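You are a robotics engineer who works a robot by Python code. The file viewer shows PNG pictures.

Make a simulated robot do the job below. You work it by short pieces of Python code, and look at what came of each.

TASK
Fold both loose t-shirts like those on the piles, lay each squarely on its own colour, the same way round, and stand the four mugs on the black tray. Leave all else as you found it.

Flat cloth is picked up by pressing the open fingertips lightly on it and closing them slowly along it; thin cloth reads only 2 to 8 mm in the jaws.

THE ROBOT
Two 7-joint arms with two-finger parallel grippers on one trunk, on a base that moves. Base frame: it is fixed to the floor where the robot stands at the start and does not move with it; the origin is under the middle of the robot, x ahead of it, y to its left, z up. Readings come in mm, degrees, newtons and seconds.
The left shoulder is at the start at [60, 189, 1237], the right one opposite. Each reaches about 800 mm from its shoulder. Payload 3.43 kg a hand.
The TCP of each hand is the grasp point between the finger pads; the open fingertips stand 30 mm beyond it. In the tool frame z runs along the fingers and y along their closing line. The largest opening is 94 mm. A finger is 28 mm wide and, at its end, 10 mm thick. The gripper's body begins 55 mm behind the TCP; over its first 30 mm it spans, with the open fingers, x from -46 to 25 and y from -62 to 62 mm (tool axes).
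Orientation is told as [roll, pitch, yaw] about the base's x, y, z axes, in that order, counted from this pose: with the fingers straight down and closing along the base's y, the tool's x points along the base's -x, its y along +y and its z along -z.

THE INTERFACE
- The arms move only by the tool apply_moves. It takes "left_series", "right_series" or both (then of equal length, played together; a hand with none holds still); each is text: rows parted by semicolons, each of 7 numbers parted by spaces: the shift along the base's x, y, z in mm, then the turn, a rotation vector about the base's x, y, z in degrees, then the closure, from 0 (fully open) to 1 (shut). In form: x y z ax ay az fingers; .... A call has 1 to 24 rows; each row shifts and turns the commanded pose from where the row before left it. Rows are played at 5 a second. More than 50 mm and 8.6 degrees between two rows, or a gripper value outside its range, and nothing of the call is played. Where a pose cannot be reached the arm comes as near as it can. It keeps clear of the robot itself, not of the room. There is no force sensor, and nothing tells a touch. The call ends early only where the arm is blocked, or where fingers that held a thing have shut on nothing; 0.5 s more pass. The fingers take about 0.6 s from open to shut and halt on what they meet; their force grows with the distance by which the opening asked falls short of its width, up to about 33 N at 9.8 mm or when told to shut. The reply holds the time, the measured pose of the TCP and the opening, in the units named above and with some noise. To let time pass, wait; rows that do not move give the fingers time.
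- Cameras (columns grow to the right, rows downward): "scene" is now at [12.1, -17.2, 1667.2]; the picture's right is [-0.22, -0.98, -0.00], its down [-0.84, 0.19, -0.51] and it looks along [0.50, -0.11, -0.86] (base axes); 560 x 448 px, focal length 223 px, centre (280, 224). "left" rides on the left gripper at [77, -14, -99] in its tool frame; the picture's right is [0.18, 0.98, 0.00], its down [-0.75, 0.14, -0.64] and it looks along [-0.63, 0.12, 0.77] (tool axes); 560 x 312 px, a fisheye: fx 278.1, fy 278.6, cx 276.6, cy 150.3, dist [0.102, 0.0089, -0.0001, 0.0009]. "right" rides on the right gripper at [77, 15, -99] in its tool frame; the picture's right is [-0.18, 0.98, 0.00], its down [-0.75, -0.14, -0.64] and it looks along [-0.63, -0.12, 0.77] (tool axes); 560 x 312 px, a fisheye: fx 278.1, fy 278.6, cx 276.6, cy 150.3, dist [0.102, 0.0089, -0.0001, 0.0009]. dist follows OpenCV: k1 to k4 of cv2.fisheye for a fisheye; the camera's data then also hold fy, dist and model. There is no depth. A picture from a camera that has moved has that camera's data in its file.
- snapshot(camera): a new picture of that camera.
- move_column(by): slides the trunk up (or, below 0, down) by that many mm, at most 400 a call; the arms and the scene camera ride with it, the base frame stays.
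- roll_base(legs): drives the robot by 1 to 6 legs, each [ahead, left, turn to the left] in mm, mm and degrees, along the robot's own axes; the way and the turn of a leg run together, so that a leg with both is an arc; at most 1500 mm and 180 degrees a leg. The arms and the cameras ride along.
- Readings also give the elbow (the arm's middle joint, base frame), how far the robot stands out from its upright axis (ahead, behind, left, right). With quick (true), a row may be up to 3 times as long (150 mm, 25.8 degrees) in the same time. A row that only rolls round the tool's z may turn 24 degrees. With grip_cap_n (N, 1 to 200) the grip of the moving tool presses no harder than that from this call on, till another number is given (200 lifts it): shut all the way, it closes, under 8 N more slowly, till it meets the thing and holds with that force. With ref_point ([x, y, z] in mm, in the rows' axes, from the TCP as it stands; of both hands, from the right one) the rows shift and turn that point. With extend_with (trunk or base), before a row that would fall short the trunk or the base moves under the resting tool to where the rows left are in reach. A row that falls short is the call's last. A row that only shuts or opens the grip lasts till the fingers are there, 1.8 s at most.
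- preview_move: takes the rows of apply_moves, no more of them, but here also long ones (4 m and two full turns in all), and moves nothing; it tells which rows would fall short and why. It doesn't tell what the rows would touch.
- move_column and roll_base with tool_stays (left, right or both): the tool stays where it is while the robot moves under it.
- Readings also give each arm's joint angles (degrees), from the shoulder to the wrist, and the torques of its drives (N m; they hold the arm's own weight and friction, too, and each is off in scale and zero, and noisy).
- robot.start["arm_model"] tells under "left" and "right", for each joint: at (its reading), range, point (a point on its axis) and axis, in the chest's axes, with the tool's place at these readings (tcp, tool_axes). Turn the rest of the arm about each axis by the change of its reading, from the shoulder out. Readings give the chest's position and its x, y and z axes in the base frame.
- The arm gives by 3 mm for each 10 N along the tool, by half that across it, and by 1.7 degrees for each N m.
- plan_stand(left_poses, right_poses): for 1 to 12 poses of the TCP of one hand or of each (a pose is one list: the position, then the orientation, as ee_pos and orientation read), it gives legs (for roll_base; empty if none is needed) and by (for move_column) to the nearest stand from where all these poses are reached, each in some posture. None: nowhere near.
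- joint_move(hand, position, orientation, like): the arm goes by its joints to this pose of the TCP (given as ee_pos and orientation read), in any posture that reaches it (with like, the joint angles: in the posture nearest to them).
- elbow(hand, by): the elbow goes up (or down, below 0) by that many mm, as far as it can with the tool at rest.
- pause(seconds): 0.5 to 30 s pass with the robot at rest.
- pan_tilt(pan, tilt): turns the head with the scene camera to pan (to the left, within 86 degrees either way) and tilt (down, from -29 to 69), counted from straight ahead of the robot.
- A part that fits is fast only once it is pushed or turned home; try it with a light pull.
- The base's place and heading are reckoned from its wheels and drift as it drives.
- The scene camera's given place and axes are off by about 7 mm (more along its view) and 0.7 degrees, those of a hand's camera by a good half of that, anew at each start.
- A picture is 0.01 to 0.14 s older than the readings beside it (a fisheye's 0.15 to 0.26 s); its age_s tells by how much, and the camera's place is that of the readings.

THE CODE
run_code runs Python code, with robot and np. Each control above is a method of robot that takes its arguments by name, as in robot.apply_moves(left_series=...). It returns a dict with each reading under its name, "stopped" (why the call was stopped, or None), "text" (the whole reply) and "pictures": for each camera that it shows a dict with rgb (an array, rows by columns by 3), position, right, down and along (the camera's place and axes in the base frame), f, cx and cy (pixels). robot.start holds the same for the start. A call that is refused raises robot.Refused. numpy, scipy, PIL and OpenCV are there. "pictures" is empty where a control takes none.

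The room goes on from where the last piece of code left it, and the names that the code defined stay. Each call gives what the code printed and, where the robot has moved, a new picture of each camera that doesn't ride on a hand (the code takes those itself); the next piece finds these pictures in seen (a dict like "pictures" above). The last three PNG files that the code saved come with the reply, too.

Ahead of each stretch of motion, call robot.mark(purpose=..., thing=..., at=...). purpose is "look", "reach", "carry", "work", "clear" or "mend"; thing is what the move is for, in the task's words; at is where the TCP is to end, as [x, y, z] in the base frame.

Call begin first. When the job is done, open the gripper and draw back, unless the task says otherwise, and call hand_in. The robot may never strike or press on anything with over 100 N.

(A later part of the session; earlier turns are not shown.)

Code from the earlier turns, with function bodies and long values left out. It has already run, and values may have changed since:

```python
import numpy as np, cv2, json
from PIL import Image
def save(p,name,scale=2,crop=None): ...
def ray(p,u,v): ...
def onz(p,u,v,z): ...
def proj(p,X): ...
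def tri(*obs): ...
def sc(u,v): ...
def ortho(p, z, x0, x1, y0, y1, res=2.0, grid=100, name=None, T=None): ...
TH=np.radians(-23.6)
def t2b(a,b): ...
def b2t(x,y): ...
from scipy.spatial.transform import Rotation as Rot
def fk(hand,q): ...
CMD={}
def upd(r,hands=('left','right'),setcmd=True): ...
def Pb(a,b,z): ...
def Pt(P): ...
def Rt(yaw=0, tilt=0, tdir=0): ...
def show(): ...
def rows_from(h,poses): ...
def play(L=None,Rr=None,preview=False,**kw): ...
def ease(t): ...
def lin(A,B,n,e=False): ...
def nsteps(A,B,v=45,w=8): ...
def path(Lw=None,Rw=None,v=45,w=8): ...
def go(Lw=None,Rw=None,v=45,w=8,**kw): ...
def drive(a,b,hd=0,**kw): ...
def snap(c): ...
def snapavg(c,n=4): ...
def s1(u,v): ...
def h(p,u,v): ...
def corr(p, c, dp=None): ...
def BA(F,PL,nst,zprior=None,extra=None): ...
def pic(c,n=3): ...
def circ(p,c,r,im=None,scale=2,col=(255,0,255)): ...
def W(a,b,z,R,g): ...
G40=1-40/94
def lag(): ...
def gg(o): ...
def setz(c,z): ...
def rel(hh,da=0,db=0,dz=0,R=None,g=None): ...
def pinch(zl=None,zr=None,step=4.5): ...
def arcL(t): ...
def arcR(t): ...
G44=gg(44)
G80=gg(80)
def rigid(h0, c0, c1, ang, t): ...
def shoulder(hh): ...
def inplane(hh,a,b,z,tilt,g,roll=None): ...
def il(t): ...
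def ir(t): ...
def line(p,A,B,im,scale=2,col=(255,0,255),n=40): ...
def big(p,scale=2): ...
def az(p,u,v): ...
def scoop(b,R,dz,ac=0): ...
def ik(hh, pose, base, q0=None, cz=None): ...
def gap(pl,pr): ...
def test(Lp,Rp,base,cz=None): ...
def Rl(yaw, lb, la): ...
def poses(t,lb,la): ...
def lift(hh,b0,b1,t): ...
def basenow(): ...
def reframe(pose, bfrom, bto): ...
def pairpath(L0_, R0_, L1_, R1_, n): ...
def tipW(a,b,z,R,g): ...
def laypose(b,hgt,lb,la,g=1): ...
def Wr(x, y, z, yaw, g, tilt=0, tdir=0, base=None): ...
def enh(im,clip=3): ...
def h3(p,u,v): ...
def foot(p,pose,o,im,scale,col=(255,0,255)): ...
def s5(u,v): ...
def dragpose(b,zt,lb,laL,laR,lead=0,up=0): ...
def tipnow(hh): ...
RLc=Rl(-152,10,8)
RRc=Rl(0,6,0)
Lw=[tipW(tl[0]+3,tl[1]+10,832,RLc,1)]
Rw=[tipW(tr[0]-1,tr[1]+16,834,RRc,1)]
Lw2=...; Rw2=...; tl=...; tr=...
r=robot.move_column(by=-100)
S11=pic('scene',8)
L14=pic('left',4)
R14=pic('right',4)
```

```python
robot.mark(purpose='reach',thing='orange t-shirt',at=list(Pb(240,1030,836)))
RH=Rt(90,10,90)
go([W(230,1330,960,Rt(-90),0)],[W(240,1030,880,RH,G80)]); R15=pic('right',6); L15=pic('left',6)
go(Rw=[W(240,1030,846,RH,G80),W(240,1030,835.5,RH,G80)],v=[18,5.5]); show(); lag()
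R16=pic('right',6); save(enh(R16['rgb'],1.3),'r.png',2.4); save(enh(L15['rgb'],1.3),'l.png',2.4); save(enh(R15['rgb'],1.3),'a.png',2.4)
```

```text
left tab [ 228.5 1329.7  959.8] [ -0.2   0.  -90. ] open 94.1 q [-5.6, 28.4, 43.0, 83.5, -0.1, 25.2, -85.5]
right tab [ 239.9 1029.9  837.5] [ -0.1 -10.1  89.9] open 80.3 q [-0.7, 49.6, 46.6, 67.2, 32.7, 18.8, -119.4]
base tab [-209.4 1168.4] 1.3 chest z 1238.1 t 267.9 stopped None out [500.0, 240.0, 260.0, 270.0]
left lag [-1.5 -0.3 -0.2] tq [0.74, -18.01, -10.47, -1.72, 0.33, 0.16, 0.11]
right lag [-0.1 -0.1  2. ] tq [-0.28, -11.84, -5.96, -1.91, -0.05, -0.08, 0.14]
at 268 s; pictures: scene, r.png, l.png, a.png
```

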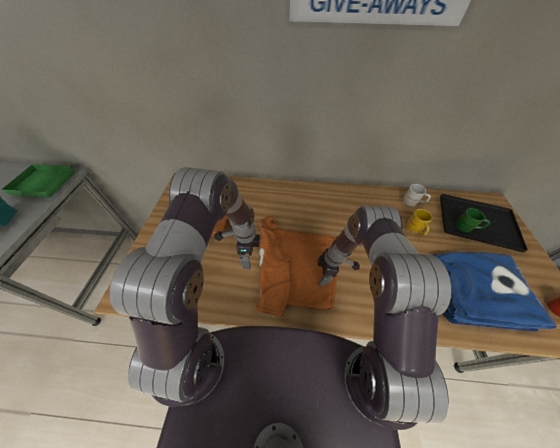

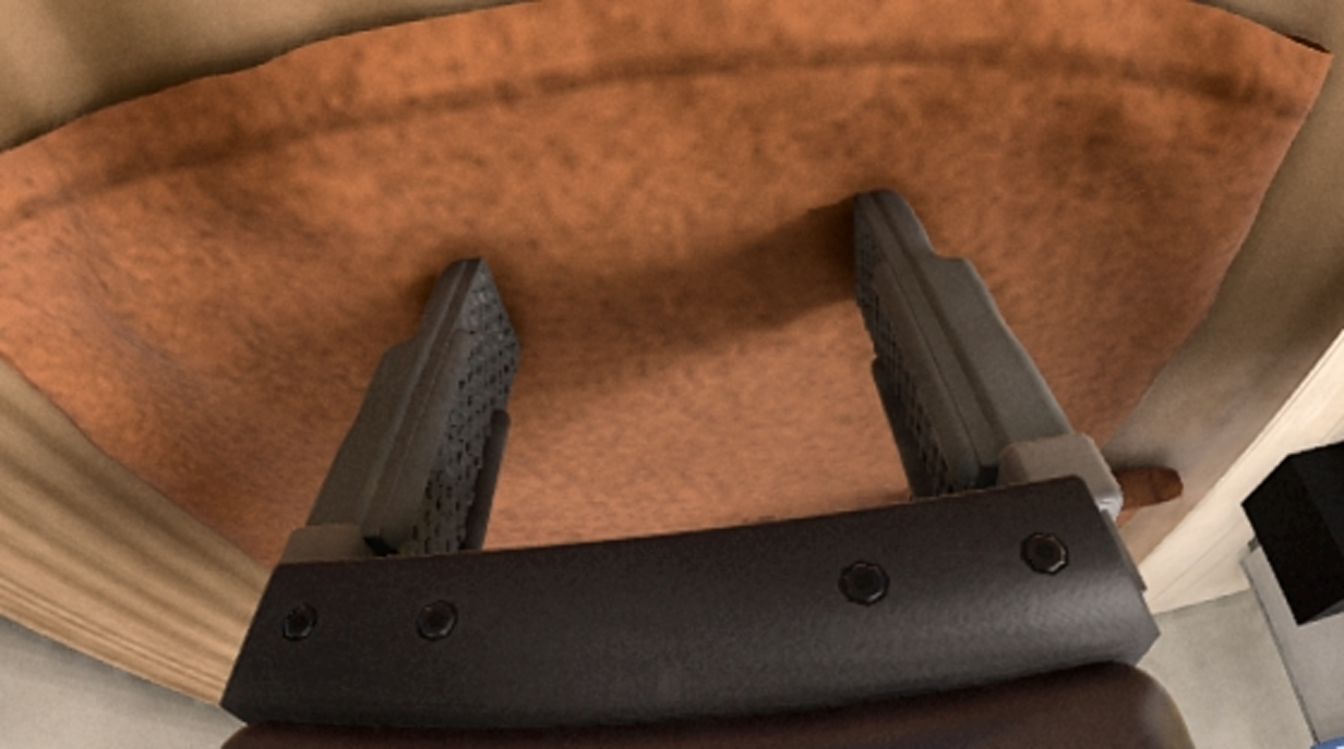

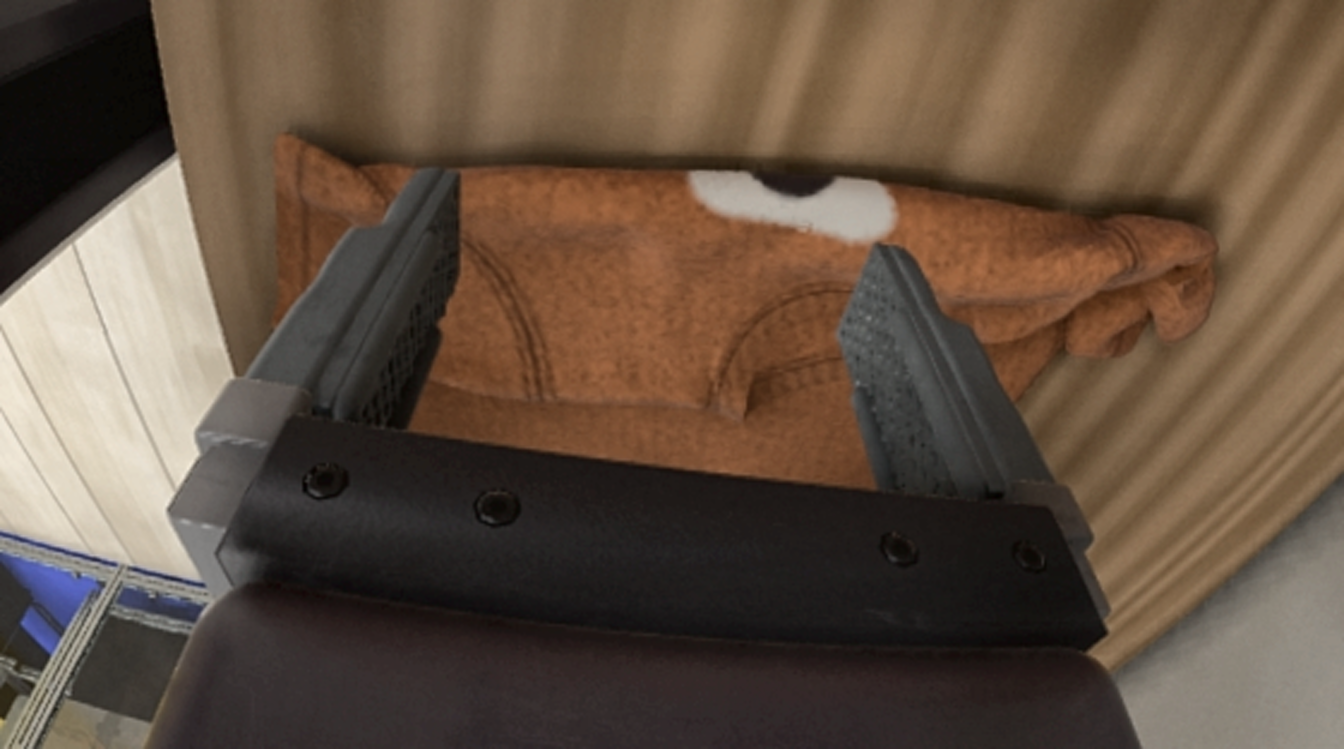

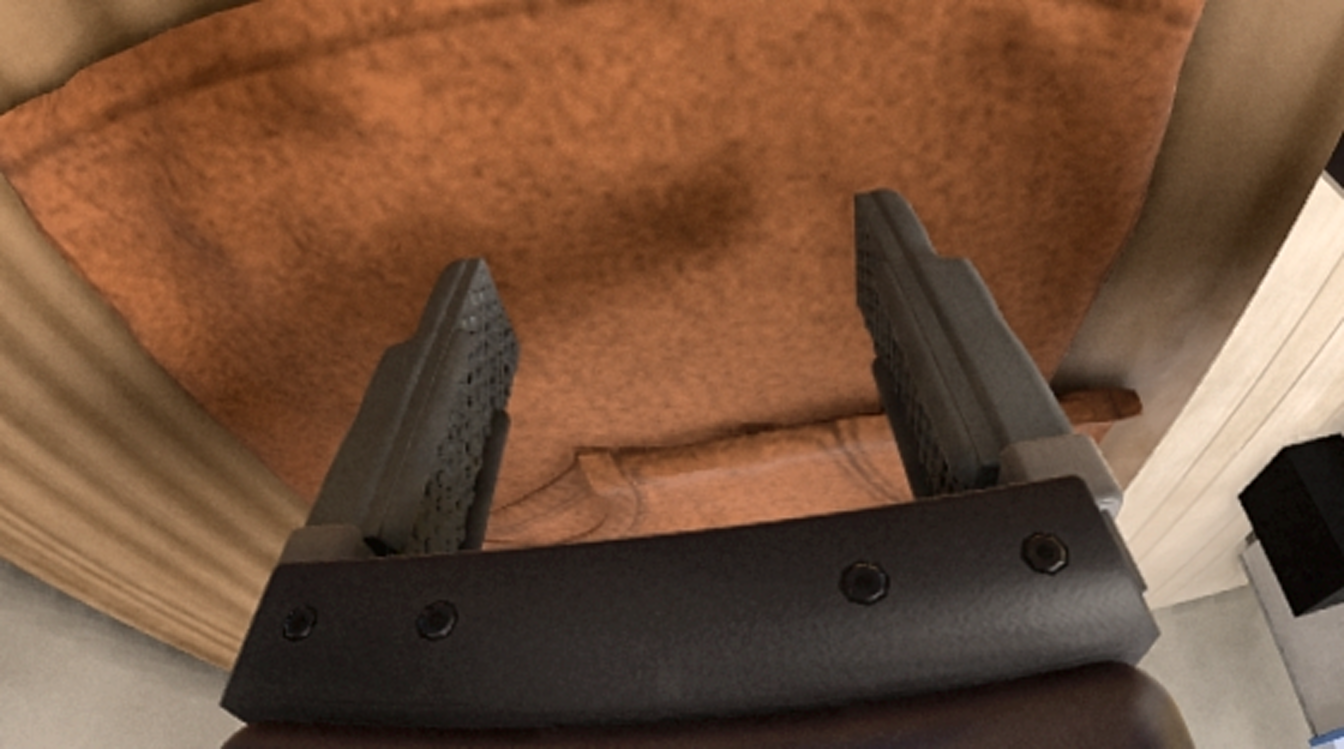

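```python
robot.mark(purpose='work',thing='shoulders of the orange t-shirt',at=list(Pb(215,1480,838)))
R0_=Rt(-90); R20=Rt(-90,22,90)
Lw=[W(225,1160,890,R0_,G80),W(225,1147,860,R0_,G80),W(225,1147,837.5,R0_,G80),W(223,1240,838,R20,G80),W(218,1400,838,R20,G80)]
r=go(Lw+[W(215,1480,838,R20,G80)],preview=True)
if 'every row' in r['text']:
    go(Lw,v=[45,20,12,18,22]); show(); lag()
L15=pic('left',4); save(enh(L15['rgb'],1.3),'l.png',2)
S11=pic('scene',4); Image.fromarray(enh(ortho(S11,808,-30,620,850,1550,0.7,50,T=t2b),1.2)).save('o.png')
```

```text
every row is in reach
left tab [ 217.9 1399.1  838.2] [  0.   22.  -89.8] open 80.0 q [-6.8, 49.1, 50.3, 66.0, -54.0, 27.4, -33.0]
right tab [ 240.  1029.8  837.5] [ -0.1 -10.   89.9] open 80.3 q [-0.7, 49.6, 46.6, 67.3, 32.6, 18.8, -119.2]
base tab [-209.4 1168.4] 1.3 chest z 1237.9 t 273.5 stopped None out [500.0, 240.0, 280.0, 270.0]
left lag [-0.1 -0.9  0.2] tq [0.49, -19.58, -8.84, -0.63, 0.19, 0.43, 0.13]
right lag [-0.  -0.2  2. ] tq [-0.27, -13.02, -5.64, -1.86, -0.03, -0.18, 0.07]
at 274 s; pictures: scene, l.png, o.png
```

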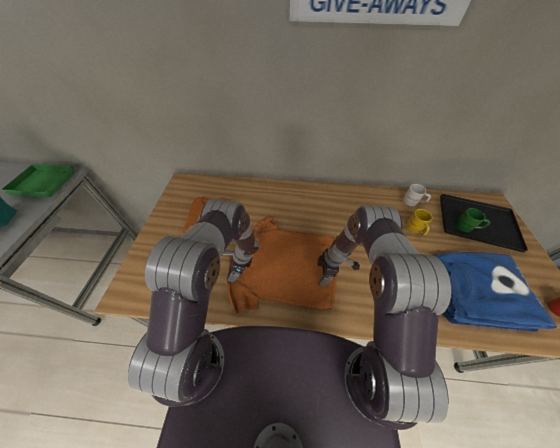

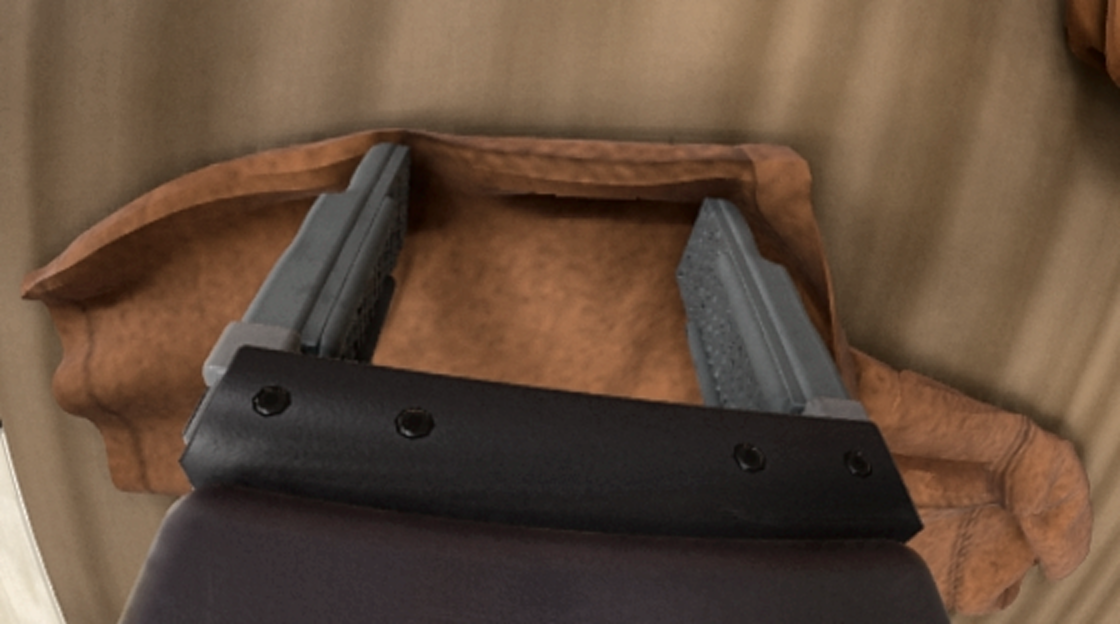

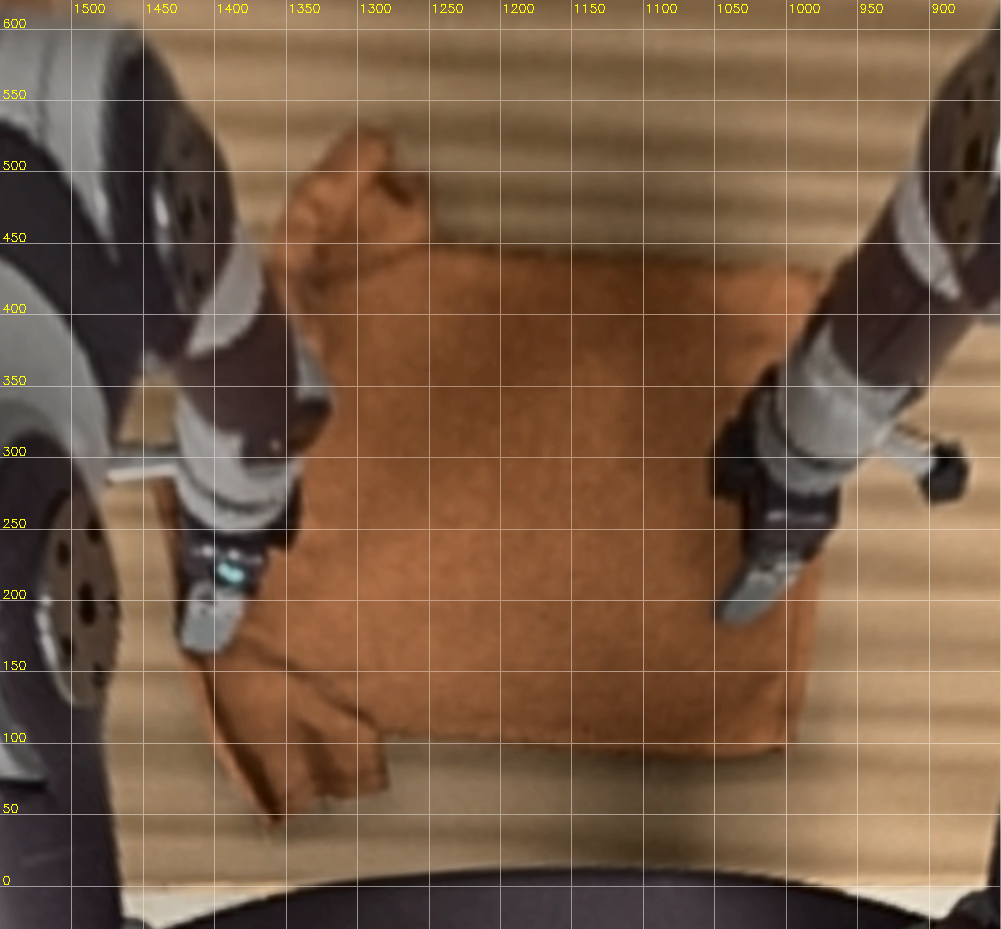

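```python
go([W(214,1475,839,R20,G80),W(230,1490,880,Rt(-90,12,90),G80),W(330,1440,950,Rt(-90),G80)],v=[15,25,45]); show()
L15=pic('left',6); save(enh(L15['rgb'],1.3),'l.png',2.4)
S11=pic('scene',6); Image.fromarray(enh(ortho(S11,808,-30,620,850,1550,0.7,50,T=t2b),1.2)).save('o.png')
Image.fromarray(enh(ortho(L15,806,0,600,1150,1550,0.6,50,T=t2b),1.2)).save('o2.png')
```

```text
left tab [ 330.3 1438.9  950.4] [ -0.1  -0.1 -90.1] open 80.0 q [8.2, 56.9, 12.8, 71.9, 0.1, 38.4, -99.5]
right tab [ 240.  1029.9  837.5] [-0.1 -9.9 89.9] open 80.3 q [-0.7, 49.5, 46.7, 67.4, 32.7, 18.7, -119.3]
base tab [-209.4 1168.4] 1.3 chest z 1237.7 t 276.3 stopped None out [600.0, 240.0, 360.0, 270.0]
at 276 s; pictures: scene, l.png, o.png, o2.png
```

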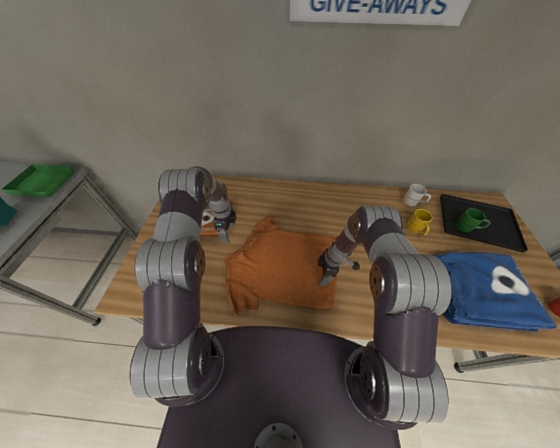

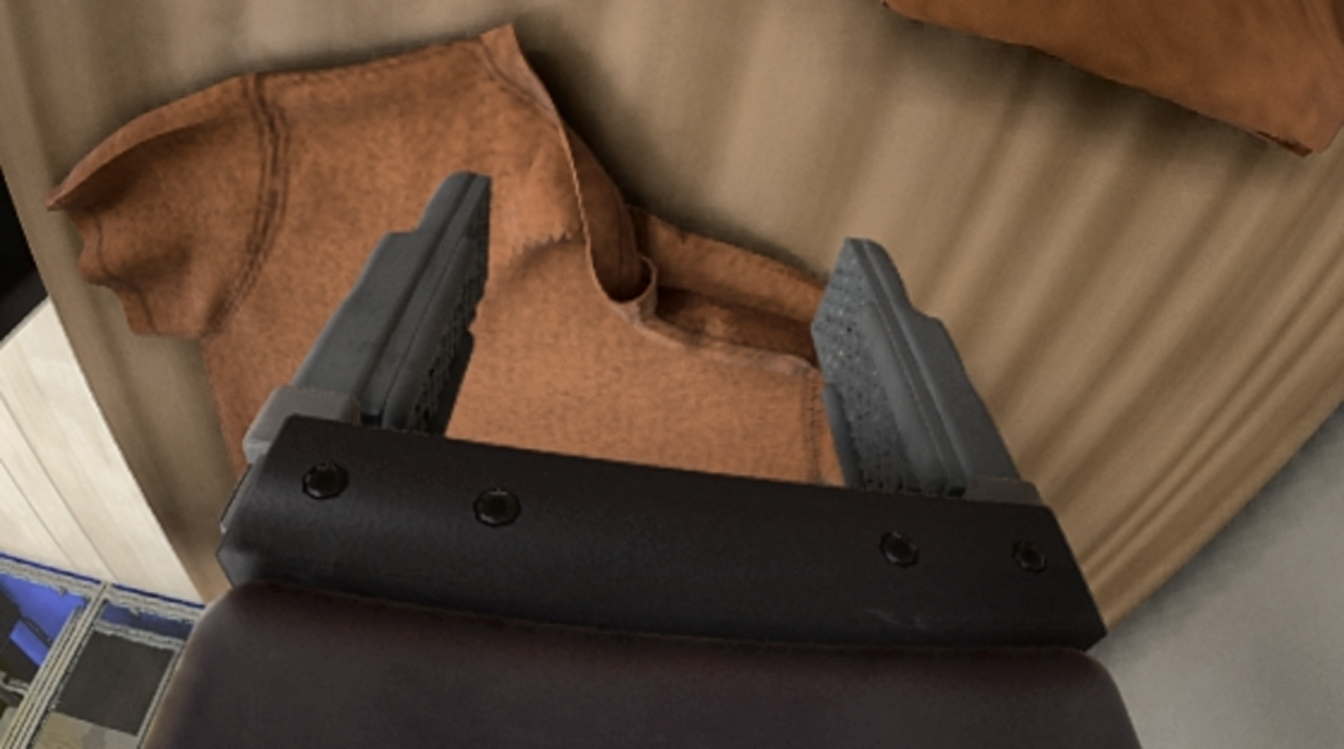

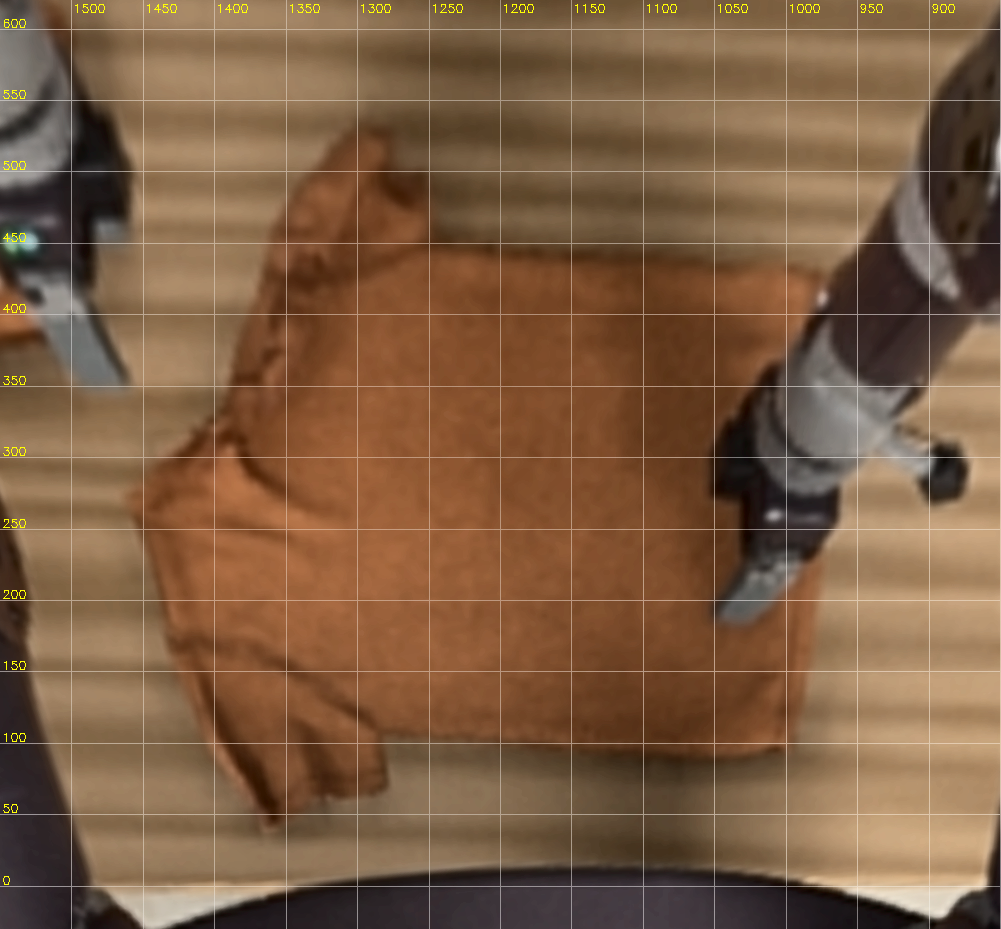

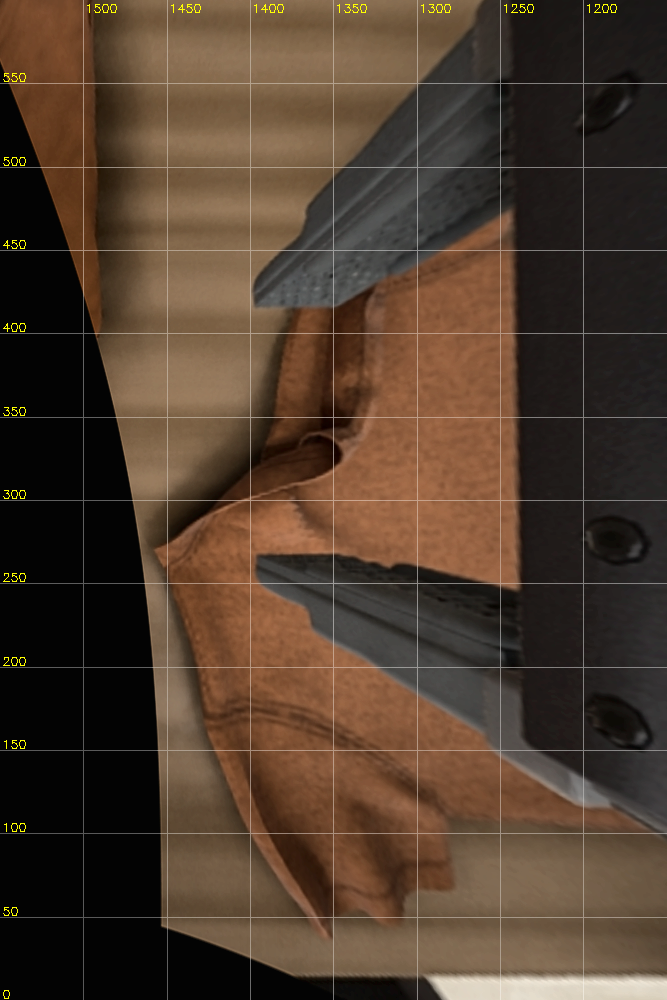

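```python
ps=pic('scene',5); pl=pic('left',4); pr=pic('right',4)
save(ps,'s.png',2)
Image.fromarray(np.vstack([big(pl),big(pr)])).save('h.png')
im=ortho(ps,806,-50,750,850,1800,1.0,100,None,T=t2b); Image.fromarray(enh(im,2)).save('o.png')
show()
```

```text
left tab [ 330.3 1438.9  950.4] [ -0.1  -0.1 -90.1] open 80.0 q [8.2, 56.9, 12.8, 71.9, 0.1, 38.4, -99.5]
right tab [ 240.  1029.9  837.5] [-0.1 -9.9 89.9] open 80.3 q [-0.7, 49.5, 46.7, 67.4, 32.7, 18.7, -119.3]
base tab [-209.4 1168.4] 1.3 chest z 1237.7 t 276.3 stopped None out [600.0, 240.0, 360.0, 270.0]
at 276 s; pictures: s.png, h.png, o.png
```

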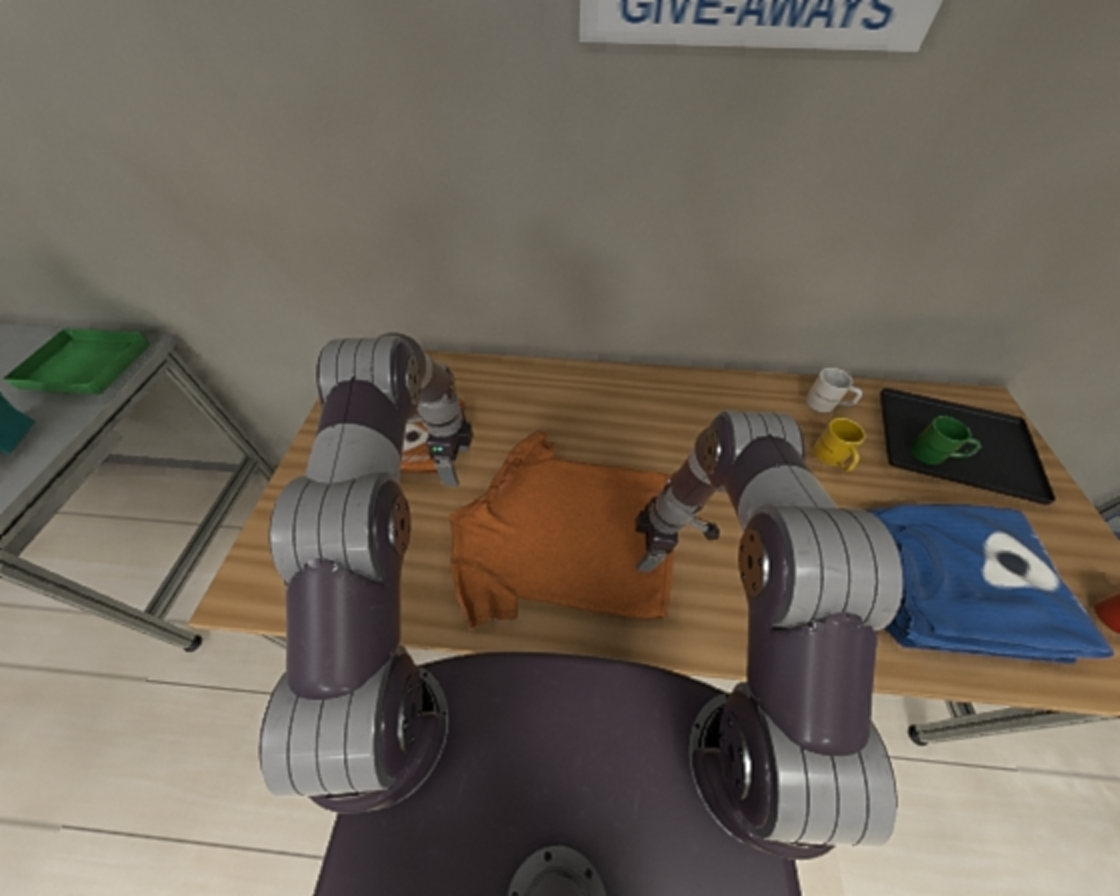

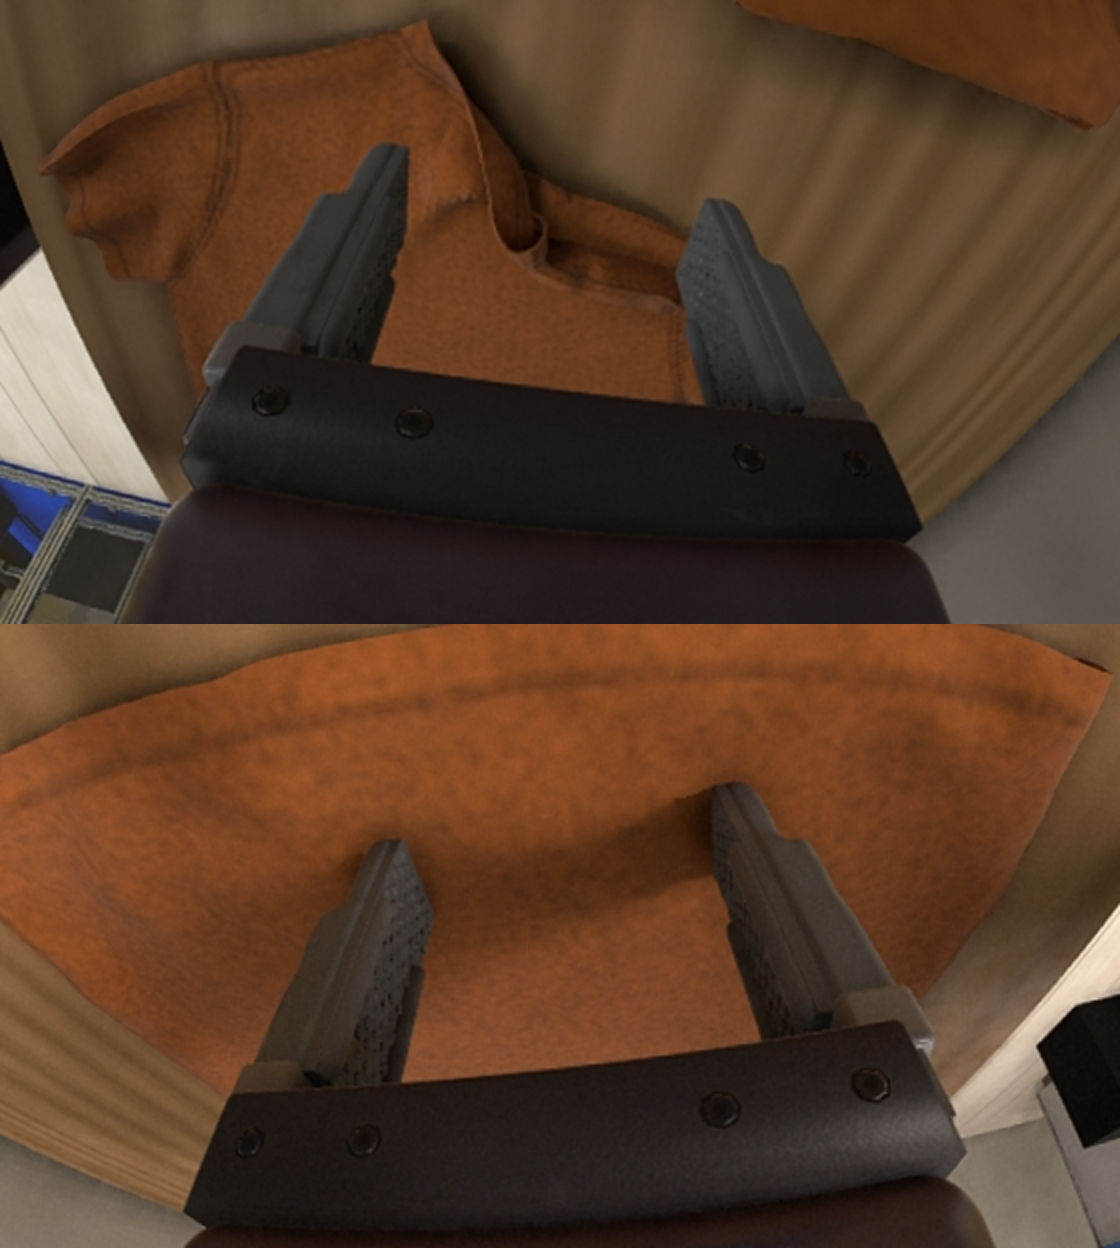

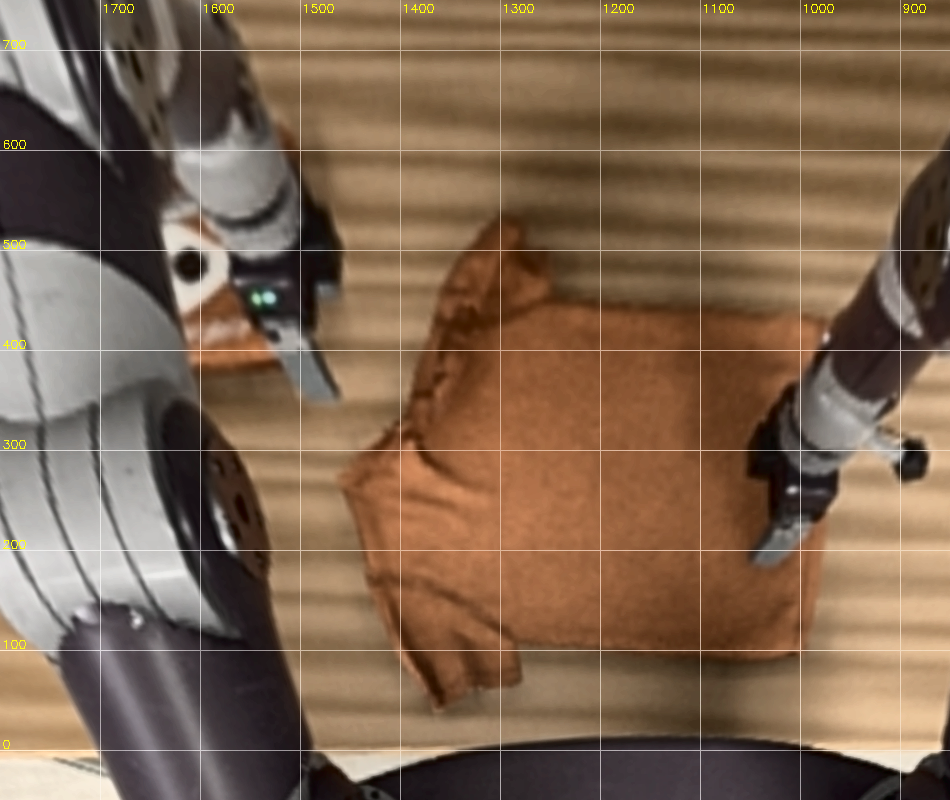

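```python
pl=pic('left',10); ps=pic('scene',12)
save(enh(pl['rgb'],3),'h.png',6,crop=(200,0,390,190))
save(enh(ps['rgb'],3),'s.png',10,crop=(205,205,315,325))
im=ortho(pl,810,200,600,1200,1550,0.5,50,None,T=t2b); Image.fromarray(enh(im,2)).save('o.png')
```

```text
at 276 s; pictures: h.png, s.png, o.png
```

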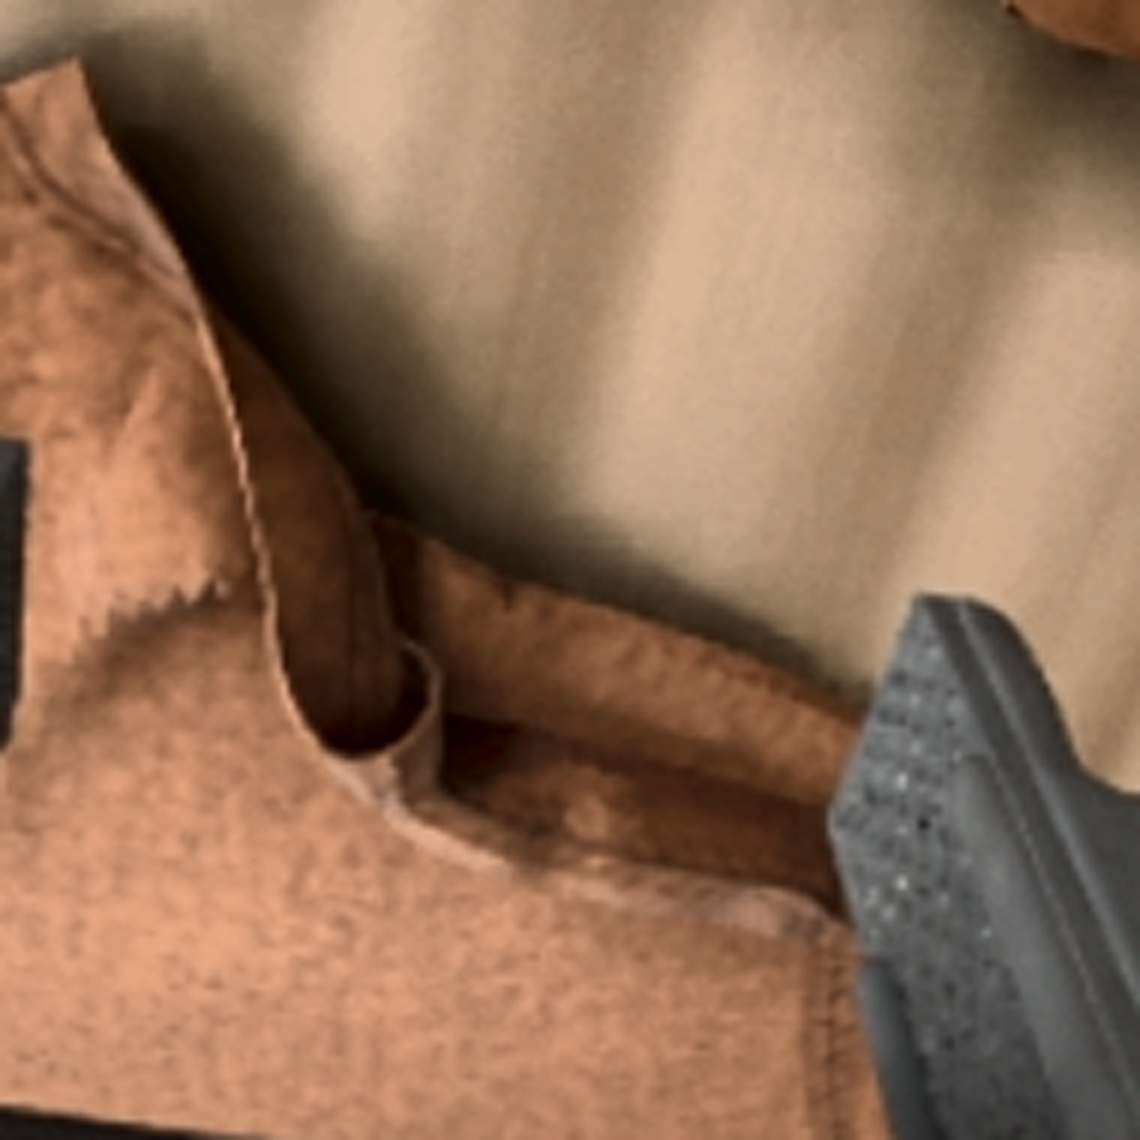

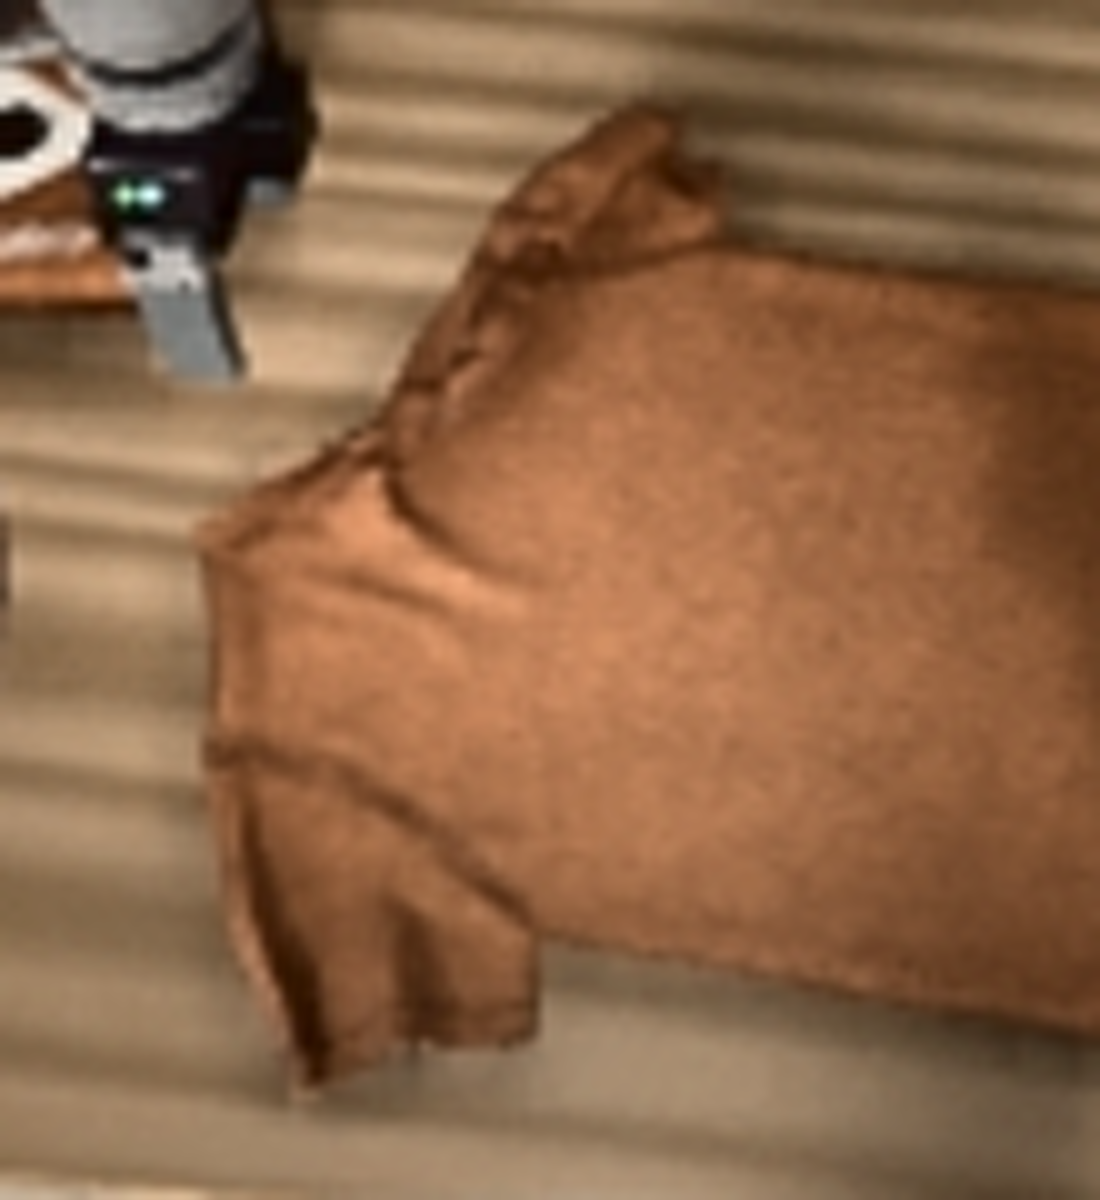

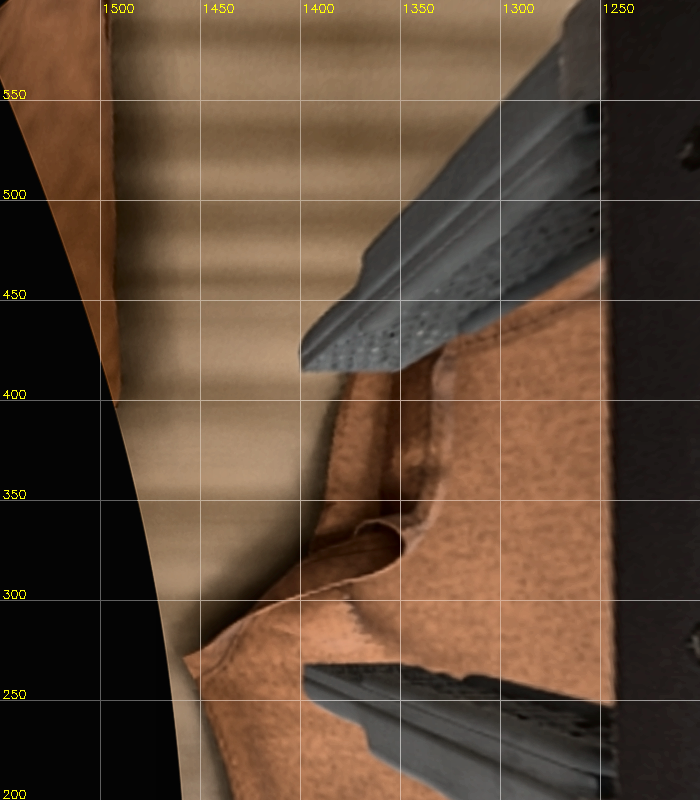

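```python
for base in [(-209,1168,1.3),(-140,1168,1.3),(-100,1168,1.3),(-70,1168,1.3)]:
    print(base)
    for nm,p in [('pl0',tipW(425,1285,809,Rt(-113,22,67),0)),('pl1',tipW(485,1430,809,Rt(-113,22,67),0)),('slv0',W(550,1320,833,Rt(-100,0,0),G40)),('slv10',W(550,1320,833,Rt(-100,10,0),G40)),('end',W(206,1350,850,Rt(-80,0,0),1))]:
        e,q,_=ik('left',p,base); print('  ',nm,round(e,1),q.round().tolist())
    e,q,_=ik('right',CMD['right'],base); print('   R',round(e,1),q.round().tolist())
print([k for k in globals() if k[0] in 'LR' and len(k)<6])
for k in ['Lw']:
    if k in globals():
        for w_ in globals()[k]:
            R=Rot.from_rotvec([0,0,-TH])*w_[1]
            print(Pt(w_[0]).round(1),R.apply([0,0,-1]).round(2),round(94*(1-w_[2])))
```

```text
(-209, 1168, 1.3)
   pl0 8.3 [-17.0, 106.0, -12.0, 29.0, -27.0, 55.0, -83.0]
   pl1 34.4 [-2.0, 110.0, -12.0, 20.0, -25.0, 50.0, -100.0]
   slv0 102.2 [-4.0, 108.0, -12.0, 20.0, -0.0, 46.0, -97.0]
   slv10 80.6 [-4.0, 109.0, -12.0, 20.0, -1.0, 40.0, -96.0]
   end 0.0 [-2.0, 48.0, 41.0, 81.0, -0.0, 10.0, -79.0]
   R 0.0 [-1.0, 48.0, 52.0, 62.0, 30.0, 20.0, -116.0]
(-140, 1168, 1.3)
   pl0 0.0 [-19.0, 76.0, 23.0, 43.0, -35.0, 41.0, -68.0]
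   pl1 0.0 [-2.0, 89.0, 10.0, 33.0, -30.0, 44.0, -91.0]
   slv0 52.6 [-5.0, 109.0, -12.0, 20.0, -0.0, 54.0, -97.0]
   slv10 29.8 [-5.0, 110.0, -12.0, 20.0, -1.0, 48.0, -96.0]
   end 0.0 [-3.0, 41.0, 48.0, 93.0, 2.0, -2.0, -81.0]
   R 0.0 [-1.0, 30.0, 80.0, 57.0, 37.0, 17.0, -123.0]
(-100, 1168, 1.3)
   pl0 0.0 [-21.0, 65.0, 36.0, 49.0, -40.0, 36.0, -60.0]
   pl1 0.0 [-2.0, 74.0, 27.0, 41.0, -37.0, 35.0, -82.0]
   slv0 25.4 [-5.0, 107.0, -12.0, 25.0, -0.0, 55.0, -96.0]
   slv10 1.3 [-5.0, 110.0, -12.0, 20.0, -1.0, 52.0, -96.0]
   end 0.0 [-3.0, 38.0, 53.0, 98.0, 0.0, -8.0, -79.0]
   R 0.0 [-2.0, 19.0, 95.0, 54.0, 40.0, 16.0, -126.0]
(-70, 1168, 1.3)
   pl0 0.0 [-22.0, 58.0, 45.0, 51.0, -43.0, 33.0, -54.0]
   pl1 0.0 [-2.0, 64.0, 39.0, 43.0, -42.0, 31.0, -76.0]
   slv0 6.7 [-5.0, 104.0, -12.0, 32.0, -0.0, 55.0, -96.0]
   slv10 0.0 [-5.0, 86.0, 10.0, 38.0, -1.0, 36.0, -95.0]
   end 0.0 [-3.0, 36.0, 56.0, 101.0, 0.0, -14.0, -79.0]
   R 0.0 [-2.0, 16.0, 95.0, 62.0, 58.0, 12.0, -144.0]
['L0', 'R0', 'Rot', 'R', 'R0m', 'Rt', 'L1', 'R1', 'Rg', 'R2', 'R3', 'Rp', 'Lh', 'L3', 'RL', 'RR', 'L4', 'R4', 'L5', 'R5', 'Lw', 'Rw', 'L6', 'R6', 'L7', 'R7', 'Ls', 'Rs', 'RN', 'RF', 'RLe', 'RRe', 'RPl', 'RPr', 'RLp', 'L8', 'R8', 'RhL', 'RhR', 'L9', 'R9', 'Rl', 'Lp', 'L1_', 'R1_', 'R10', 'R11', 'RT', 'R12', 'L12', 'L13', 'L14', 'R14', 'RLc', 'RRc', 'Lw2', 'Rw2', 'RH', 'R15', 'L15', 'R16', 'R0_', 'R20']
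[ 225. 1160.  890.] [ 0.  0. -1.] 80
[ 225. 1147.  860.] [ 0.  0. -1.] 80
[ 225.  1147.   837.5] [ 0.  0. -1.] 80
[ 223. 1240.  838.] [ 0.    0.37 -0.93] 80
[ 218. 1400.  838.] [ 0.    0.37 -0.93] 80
at 276 s; pictures: none, as the robot has not moved
```

```python
robot.mark(purpose='reach',thing='orange t-shirt, far shoulder',at=Pb(415,1275,840).round().tolist())
keepR=list(CMD['right'])
r=drive(-85,1168,1.3,tool_stays='right'); show()
RP=Rt(-113,22,67)
go([tipW(418,1272,865,RP,0)],None,v=45)
show(); lag()
pl=pic('left',6); ps=pic('scene',6)
save(enh(pl['rgb'],2),'h.png',2)
im=ortho(pl,808,250,620,1150,1500,0.5,50,None,T=t2b); Image.fromarray(enh(im,2)).save('o.png')
```

```text
left tab [ 455.3 1438.4  950.1] [ -0.   -0.2 -89.9] open 80.0 q [8.3, 57.0, 12.9, 71.7, 0.3, 38.4, -99.6]
right tab [ 241.8 1030.5  836.7] [ -0.3 -10.2  90.1] open 80.3 q [-1.8, 19.6, 89.4, 63.6, 57.9, 12.0, -144.4]
base tab [ -81.7 1168.5] 1.3 chest z 1237.9 t 279.4 stopped None out [600.0, 240.0, 360.0, 260.0]
left tab [ 413.7 1260.3  892.8] [-1.000e-01  2.220e+01 -1.129e+02] open 94.1 q [-23.5, 57.3, 24.5, 72.3, -43.4, 33.4, -52.3]
right tab [ 241.7 1030.   837.1] [ -0.2 -10.1  90.1] open 80.3 q [-1.8, 19.6, 89.2, 63.9, 57.7, 12.0, -144.1]
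base tab [ -81.8 1168.5] 1.3 chest z 1237.9 t 281.0 stopped None out [560.0, 240.0, 280.0, 260.0]
left lag [ 0.1 -1.3 -0. ] tq [0.49, -22.98, -10.71, -1.72, 0.07, 0.37, 0.1]
right lag [-0.  -0.4  0.4] tq [-0.33, -9.89, -5.97, -0.92, -0.04, 0.23, 0.06]
at 281 s; pictures: scene, h.png, o.png
```

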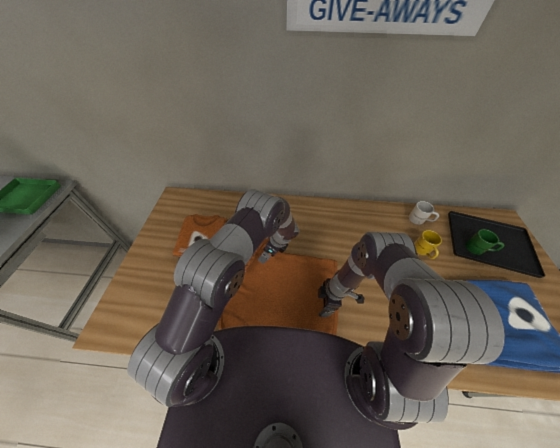

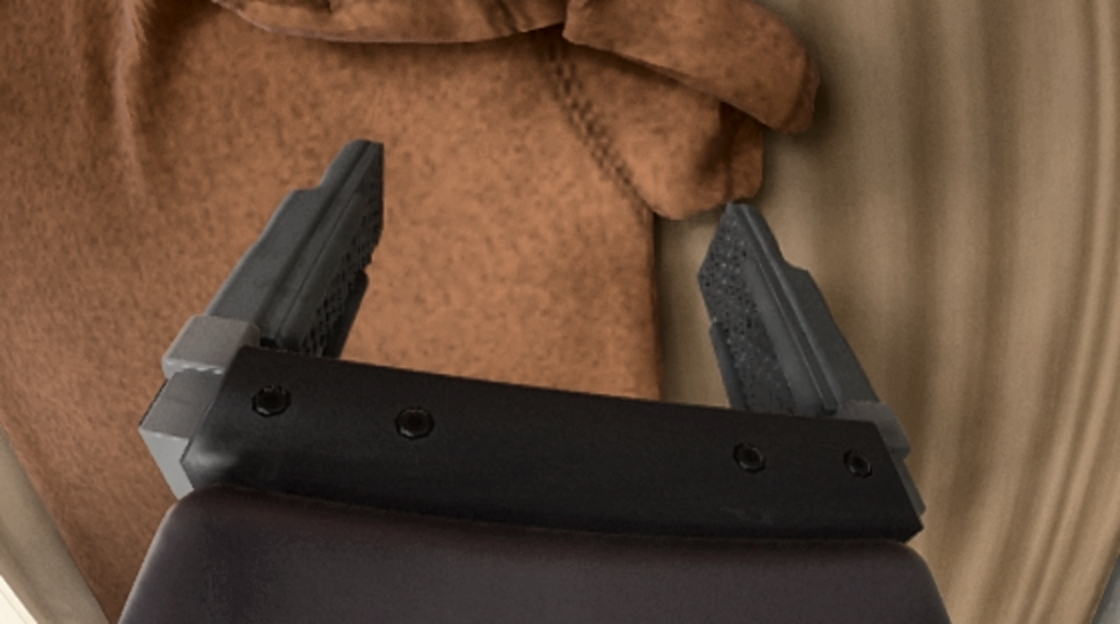

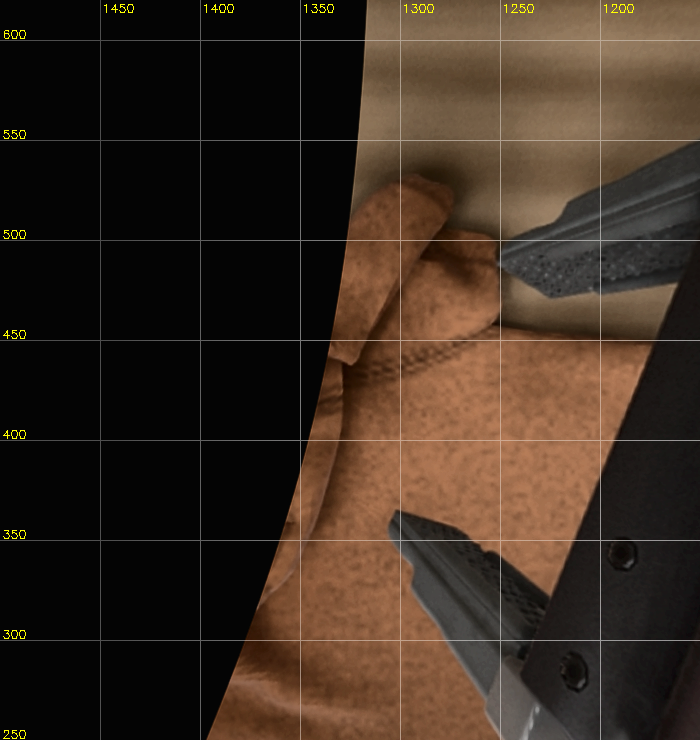

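```python
robot.mark(purpose='work',thing='orange t-shirt, sweep far shoulder flat',at=Pb(458,1425,838).round().tolist())
RP=Rt(-105,22,75)
Lw=[tipW(413,1286,825,RP,0),tipW(414,1290,810,RP,0),tipW(424,1325,809.5,RP,0),tipW(460,1436,809.5,RP,0),tipW(466,1452,822,RP,0),W(490,1400,930,Rt(-100,10,10),G40)]
go(Lw,None,v=[40,12,18,22,22,45],preview=True)
go(Lw,None,v=[40,12,18,22,22,45])
show(); lag()
pl=pic('left',6); ps=pic('scene',6)
save(enh(pl['rgb'],2),'h.png',2); save(ps,'s.png',4,crop=(150,160,400,340))
im=ortho(pl,808,200,650,1150,1550,0.5,50,None,T=t2b); Image.fromarray(enh(im,2)).save('o.png')
```

```text
every row is in reach
left tab [ 490.  1399.6  930. ] [  9.5   3.8 -99.8] open 39.7 q [2.9, 59.8, 12.2, 72.8, -3.2, 25.1, -101.4]
right tab [ 241.7 1030.3  837.1] [ -0.2 -10.1  90.1] open 80.3 q [-1.8, 19.6, 89.3, 63.9, 57.8, 12.0, -144.2]
base tab [ -81.8 1168.5] 1.3 chest z 1237.9 t 284.8 stopped None out [620.0, 240.0, 320.0, 260.0]
left lag [ 0.  -0.4  0. ] tq [0.48, -24.1, -11.6, -2.49, 0.3, -0.01, 0.11]
right lag [-0.1 -0.1  0.4] tq [-0.36, -9.74, -5.48, -1.0, -0.02, 0.27, 0.03]
at 285 s; pictures: scene, h.png, s.png, o.png
```

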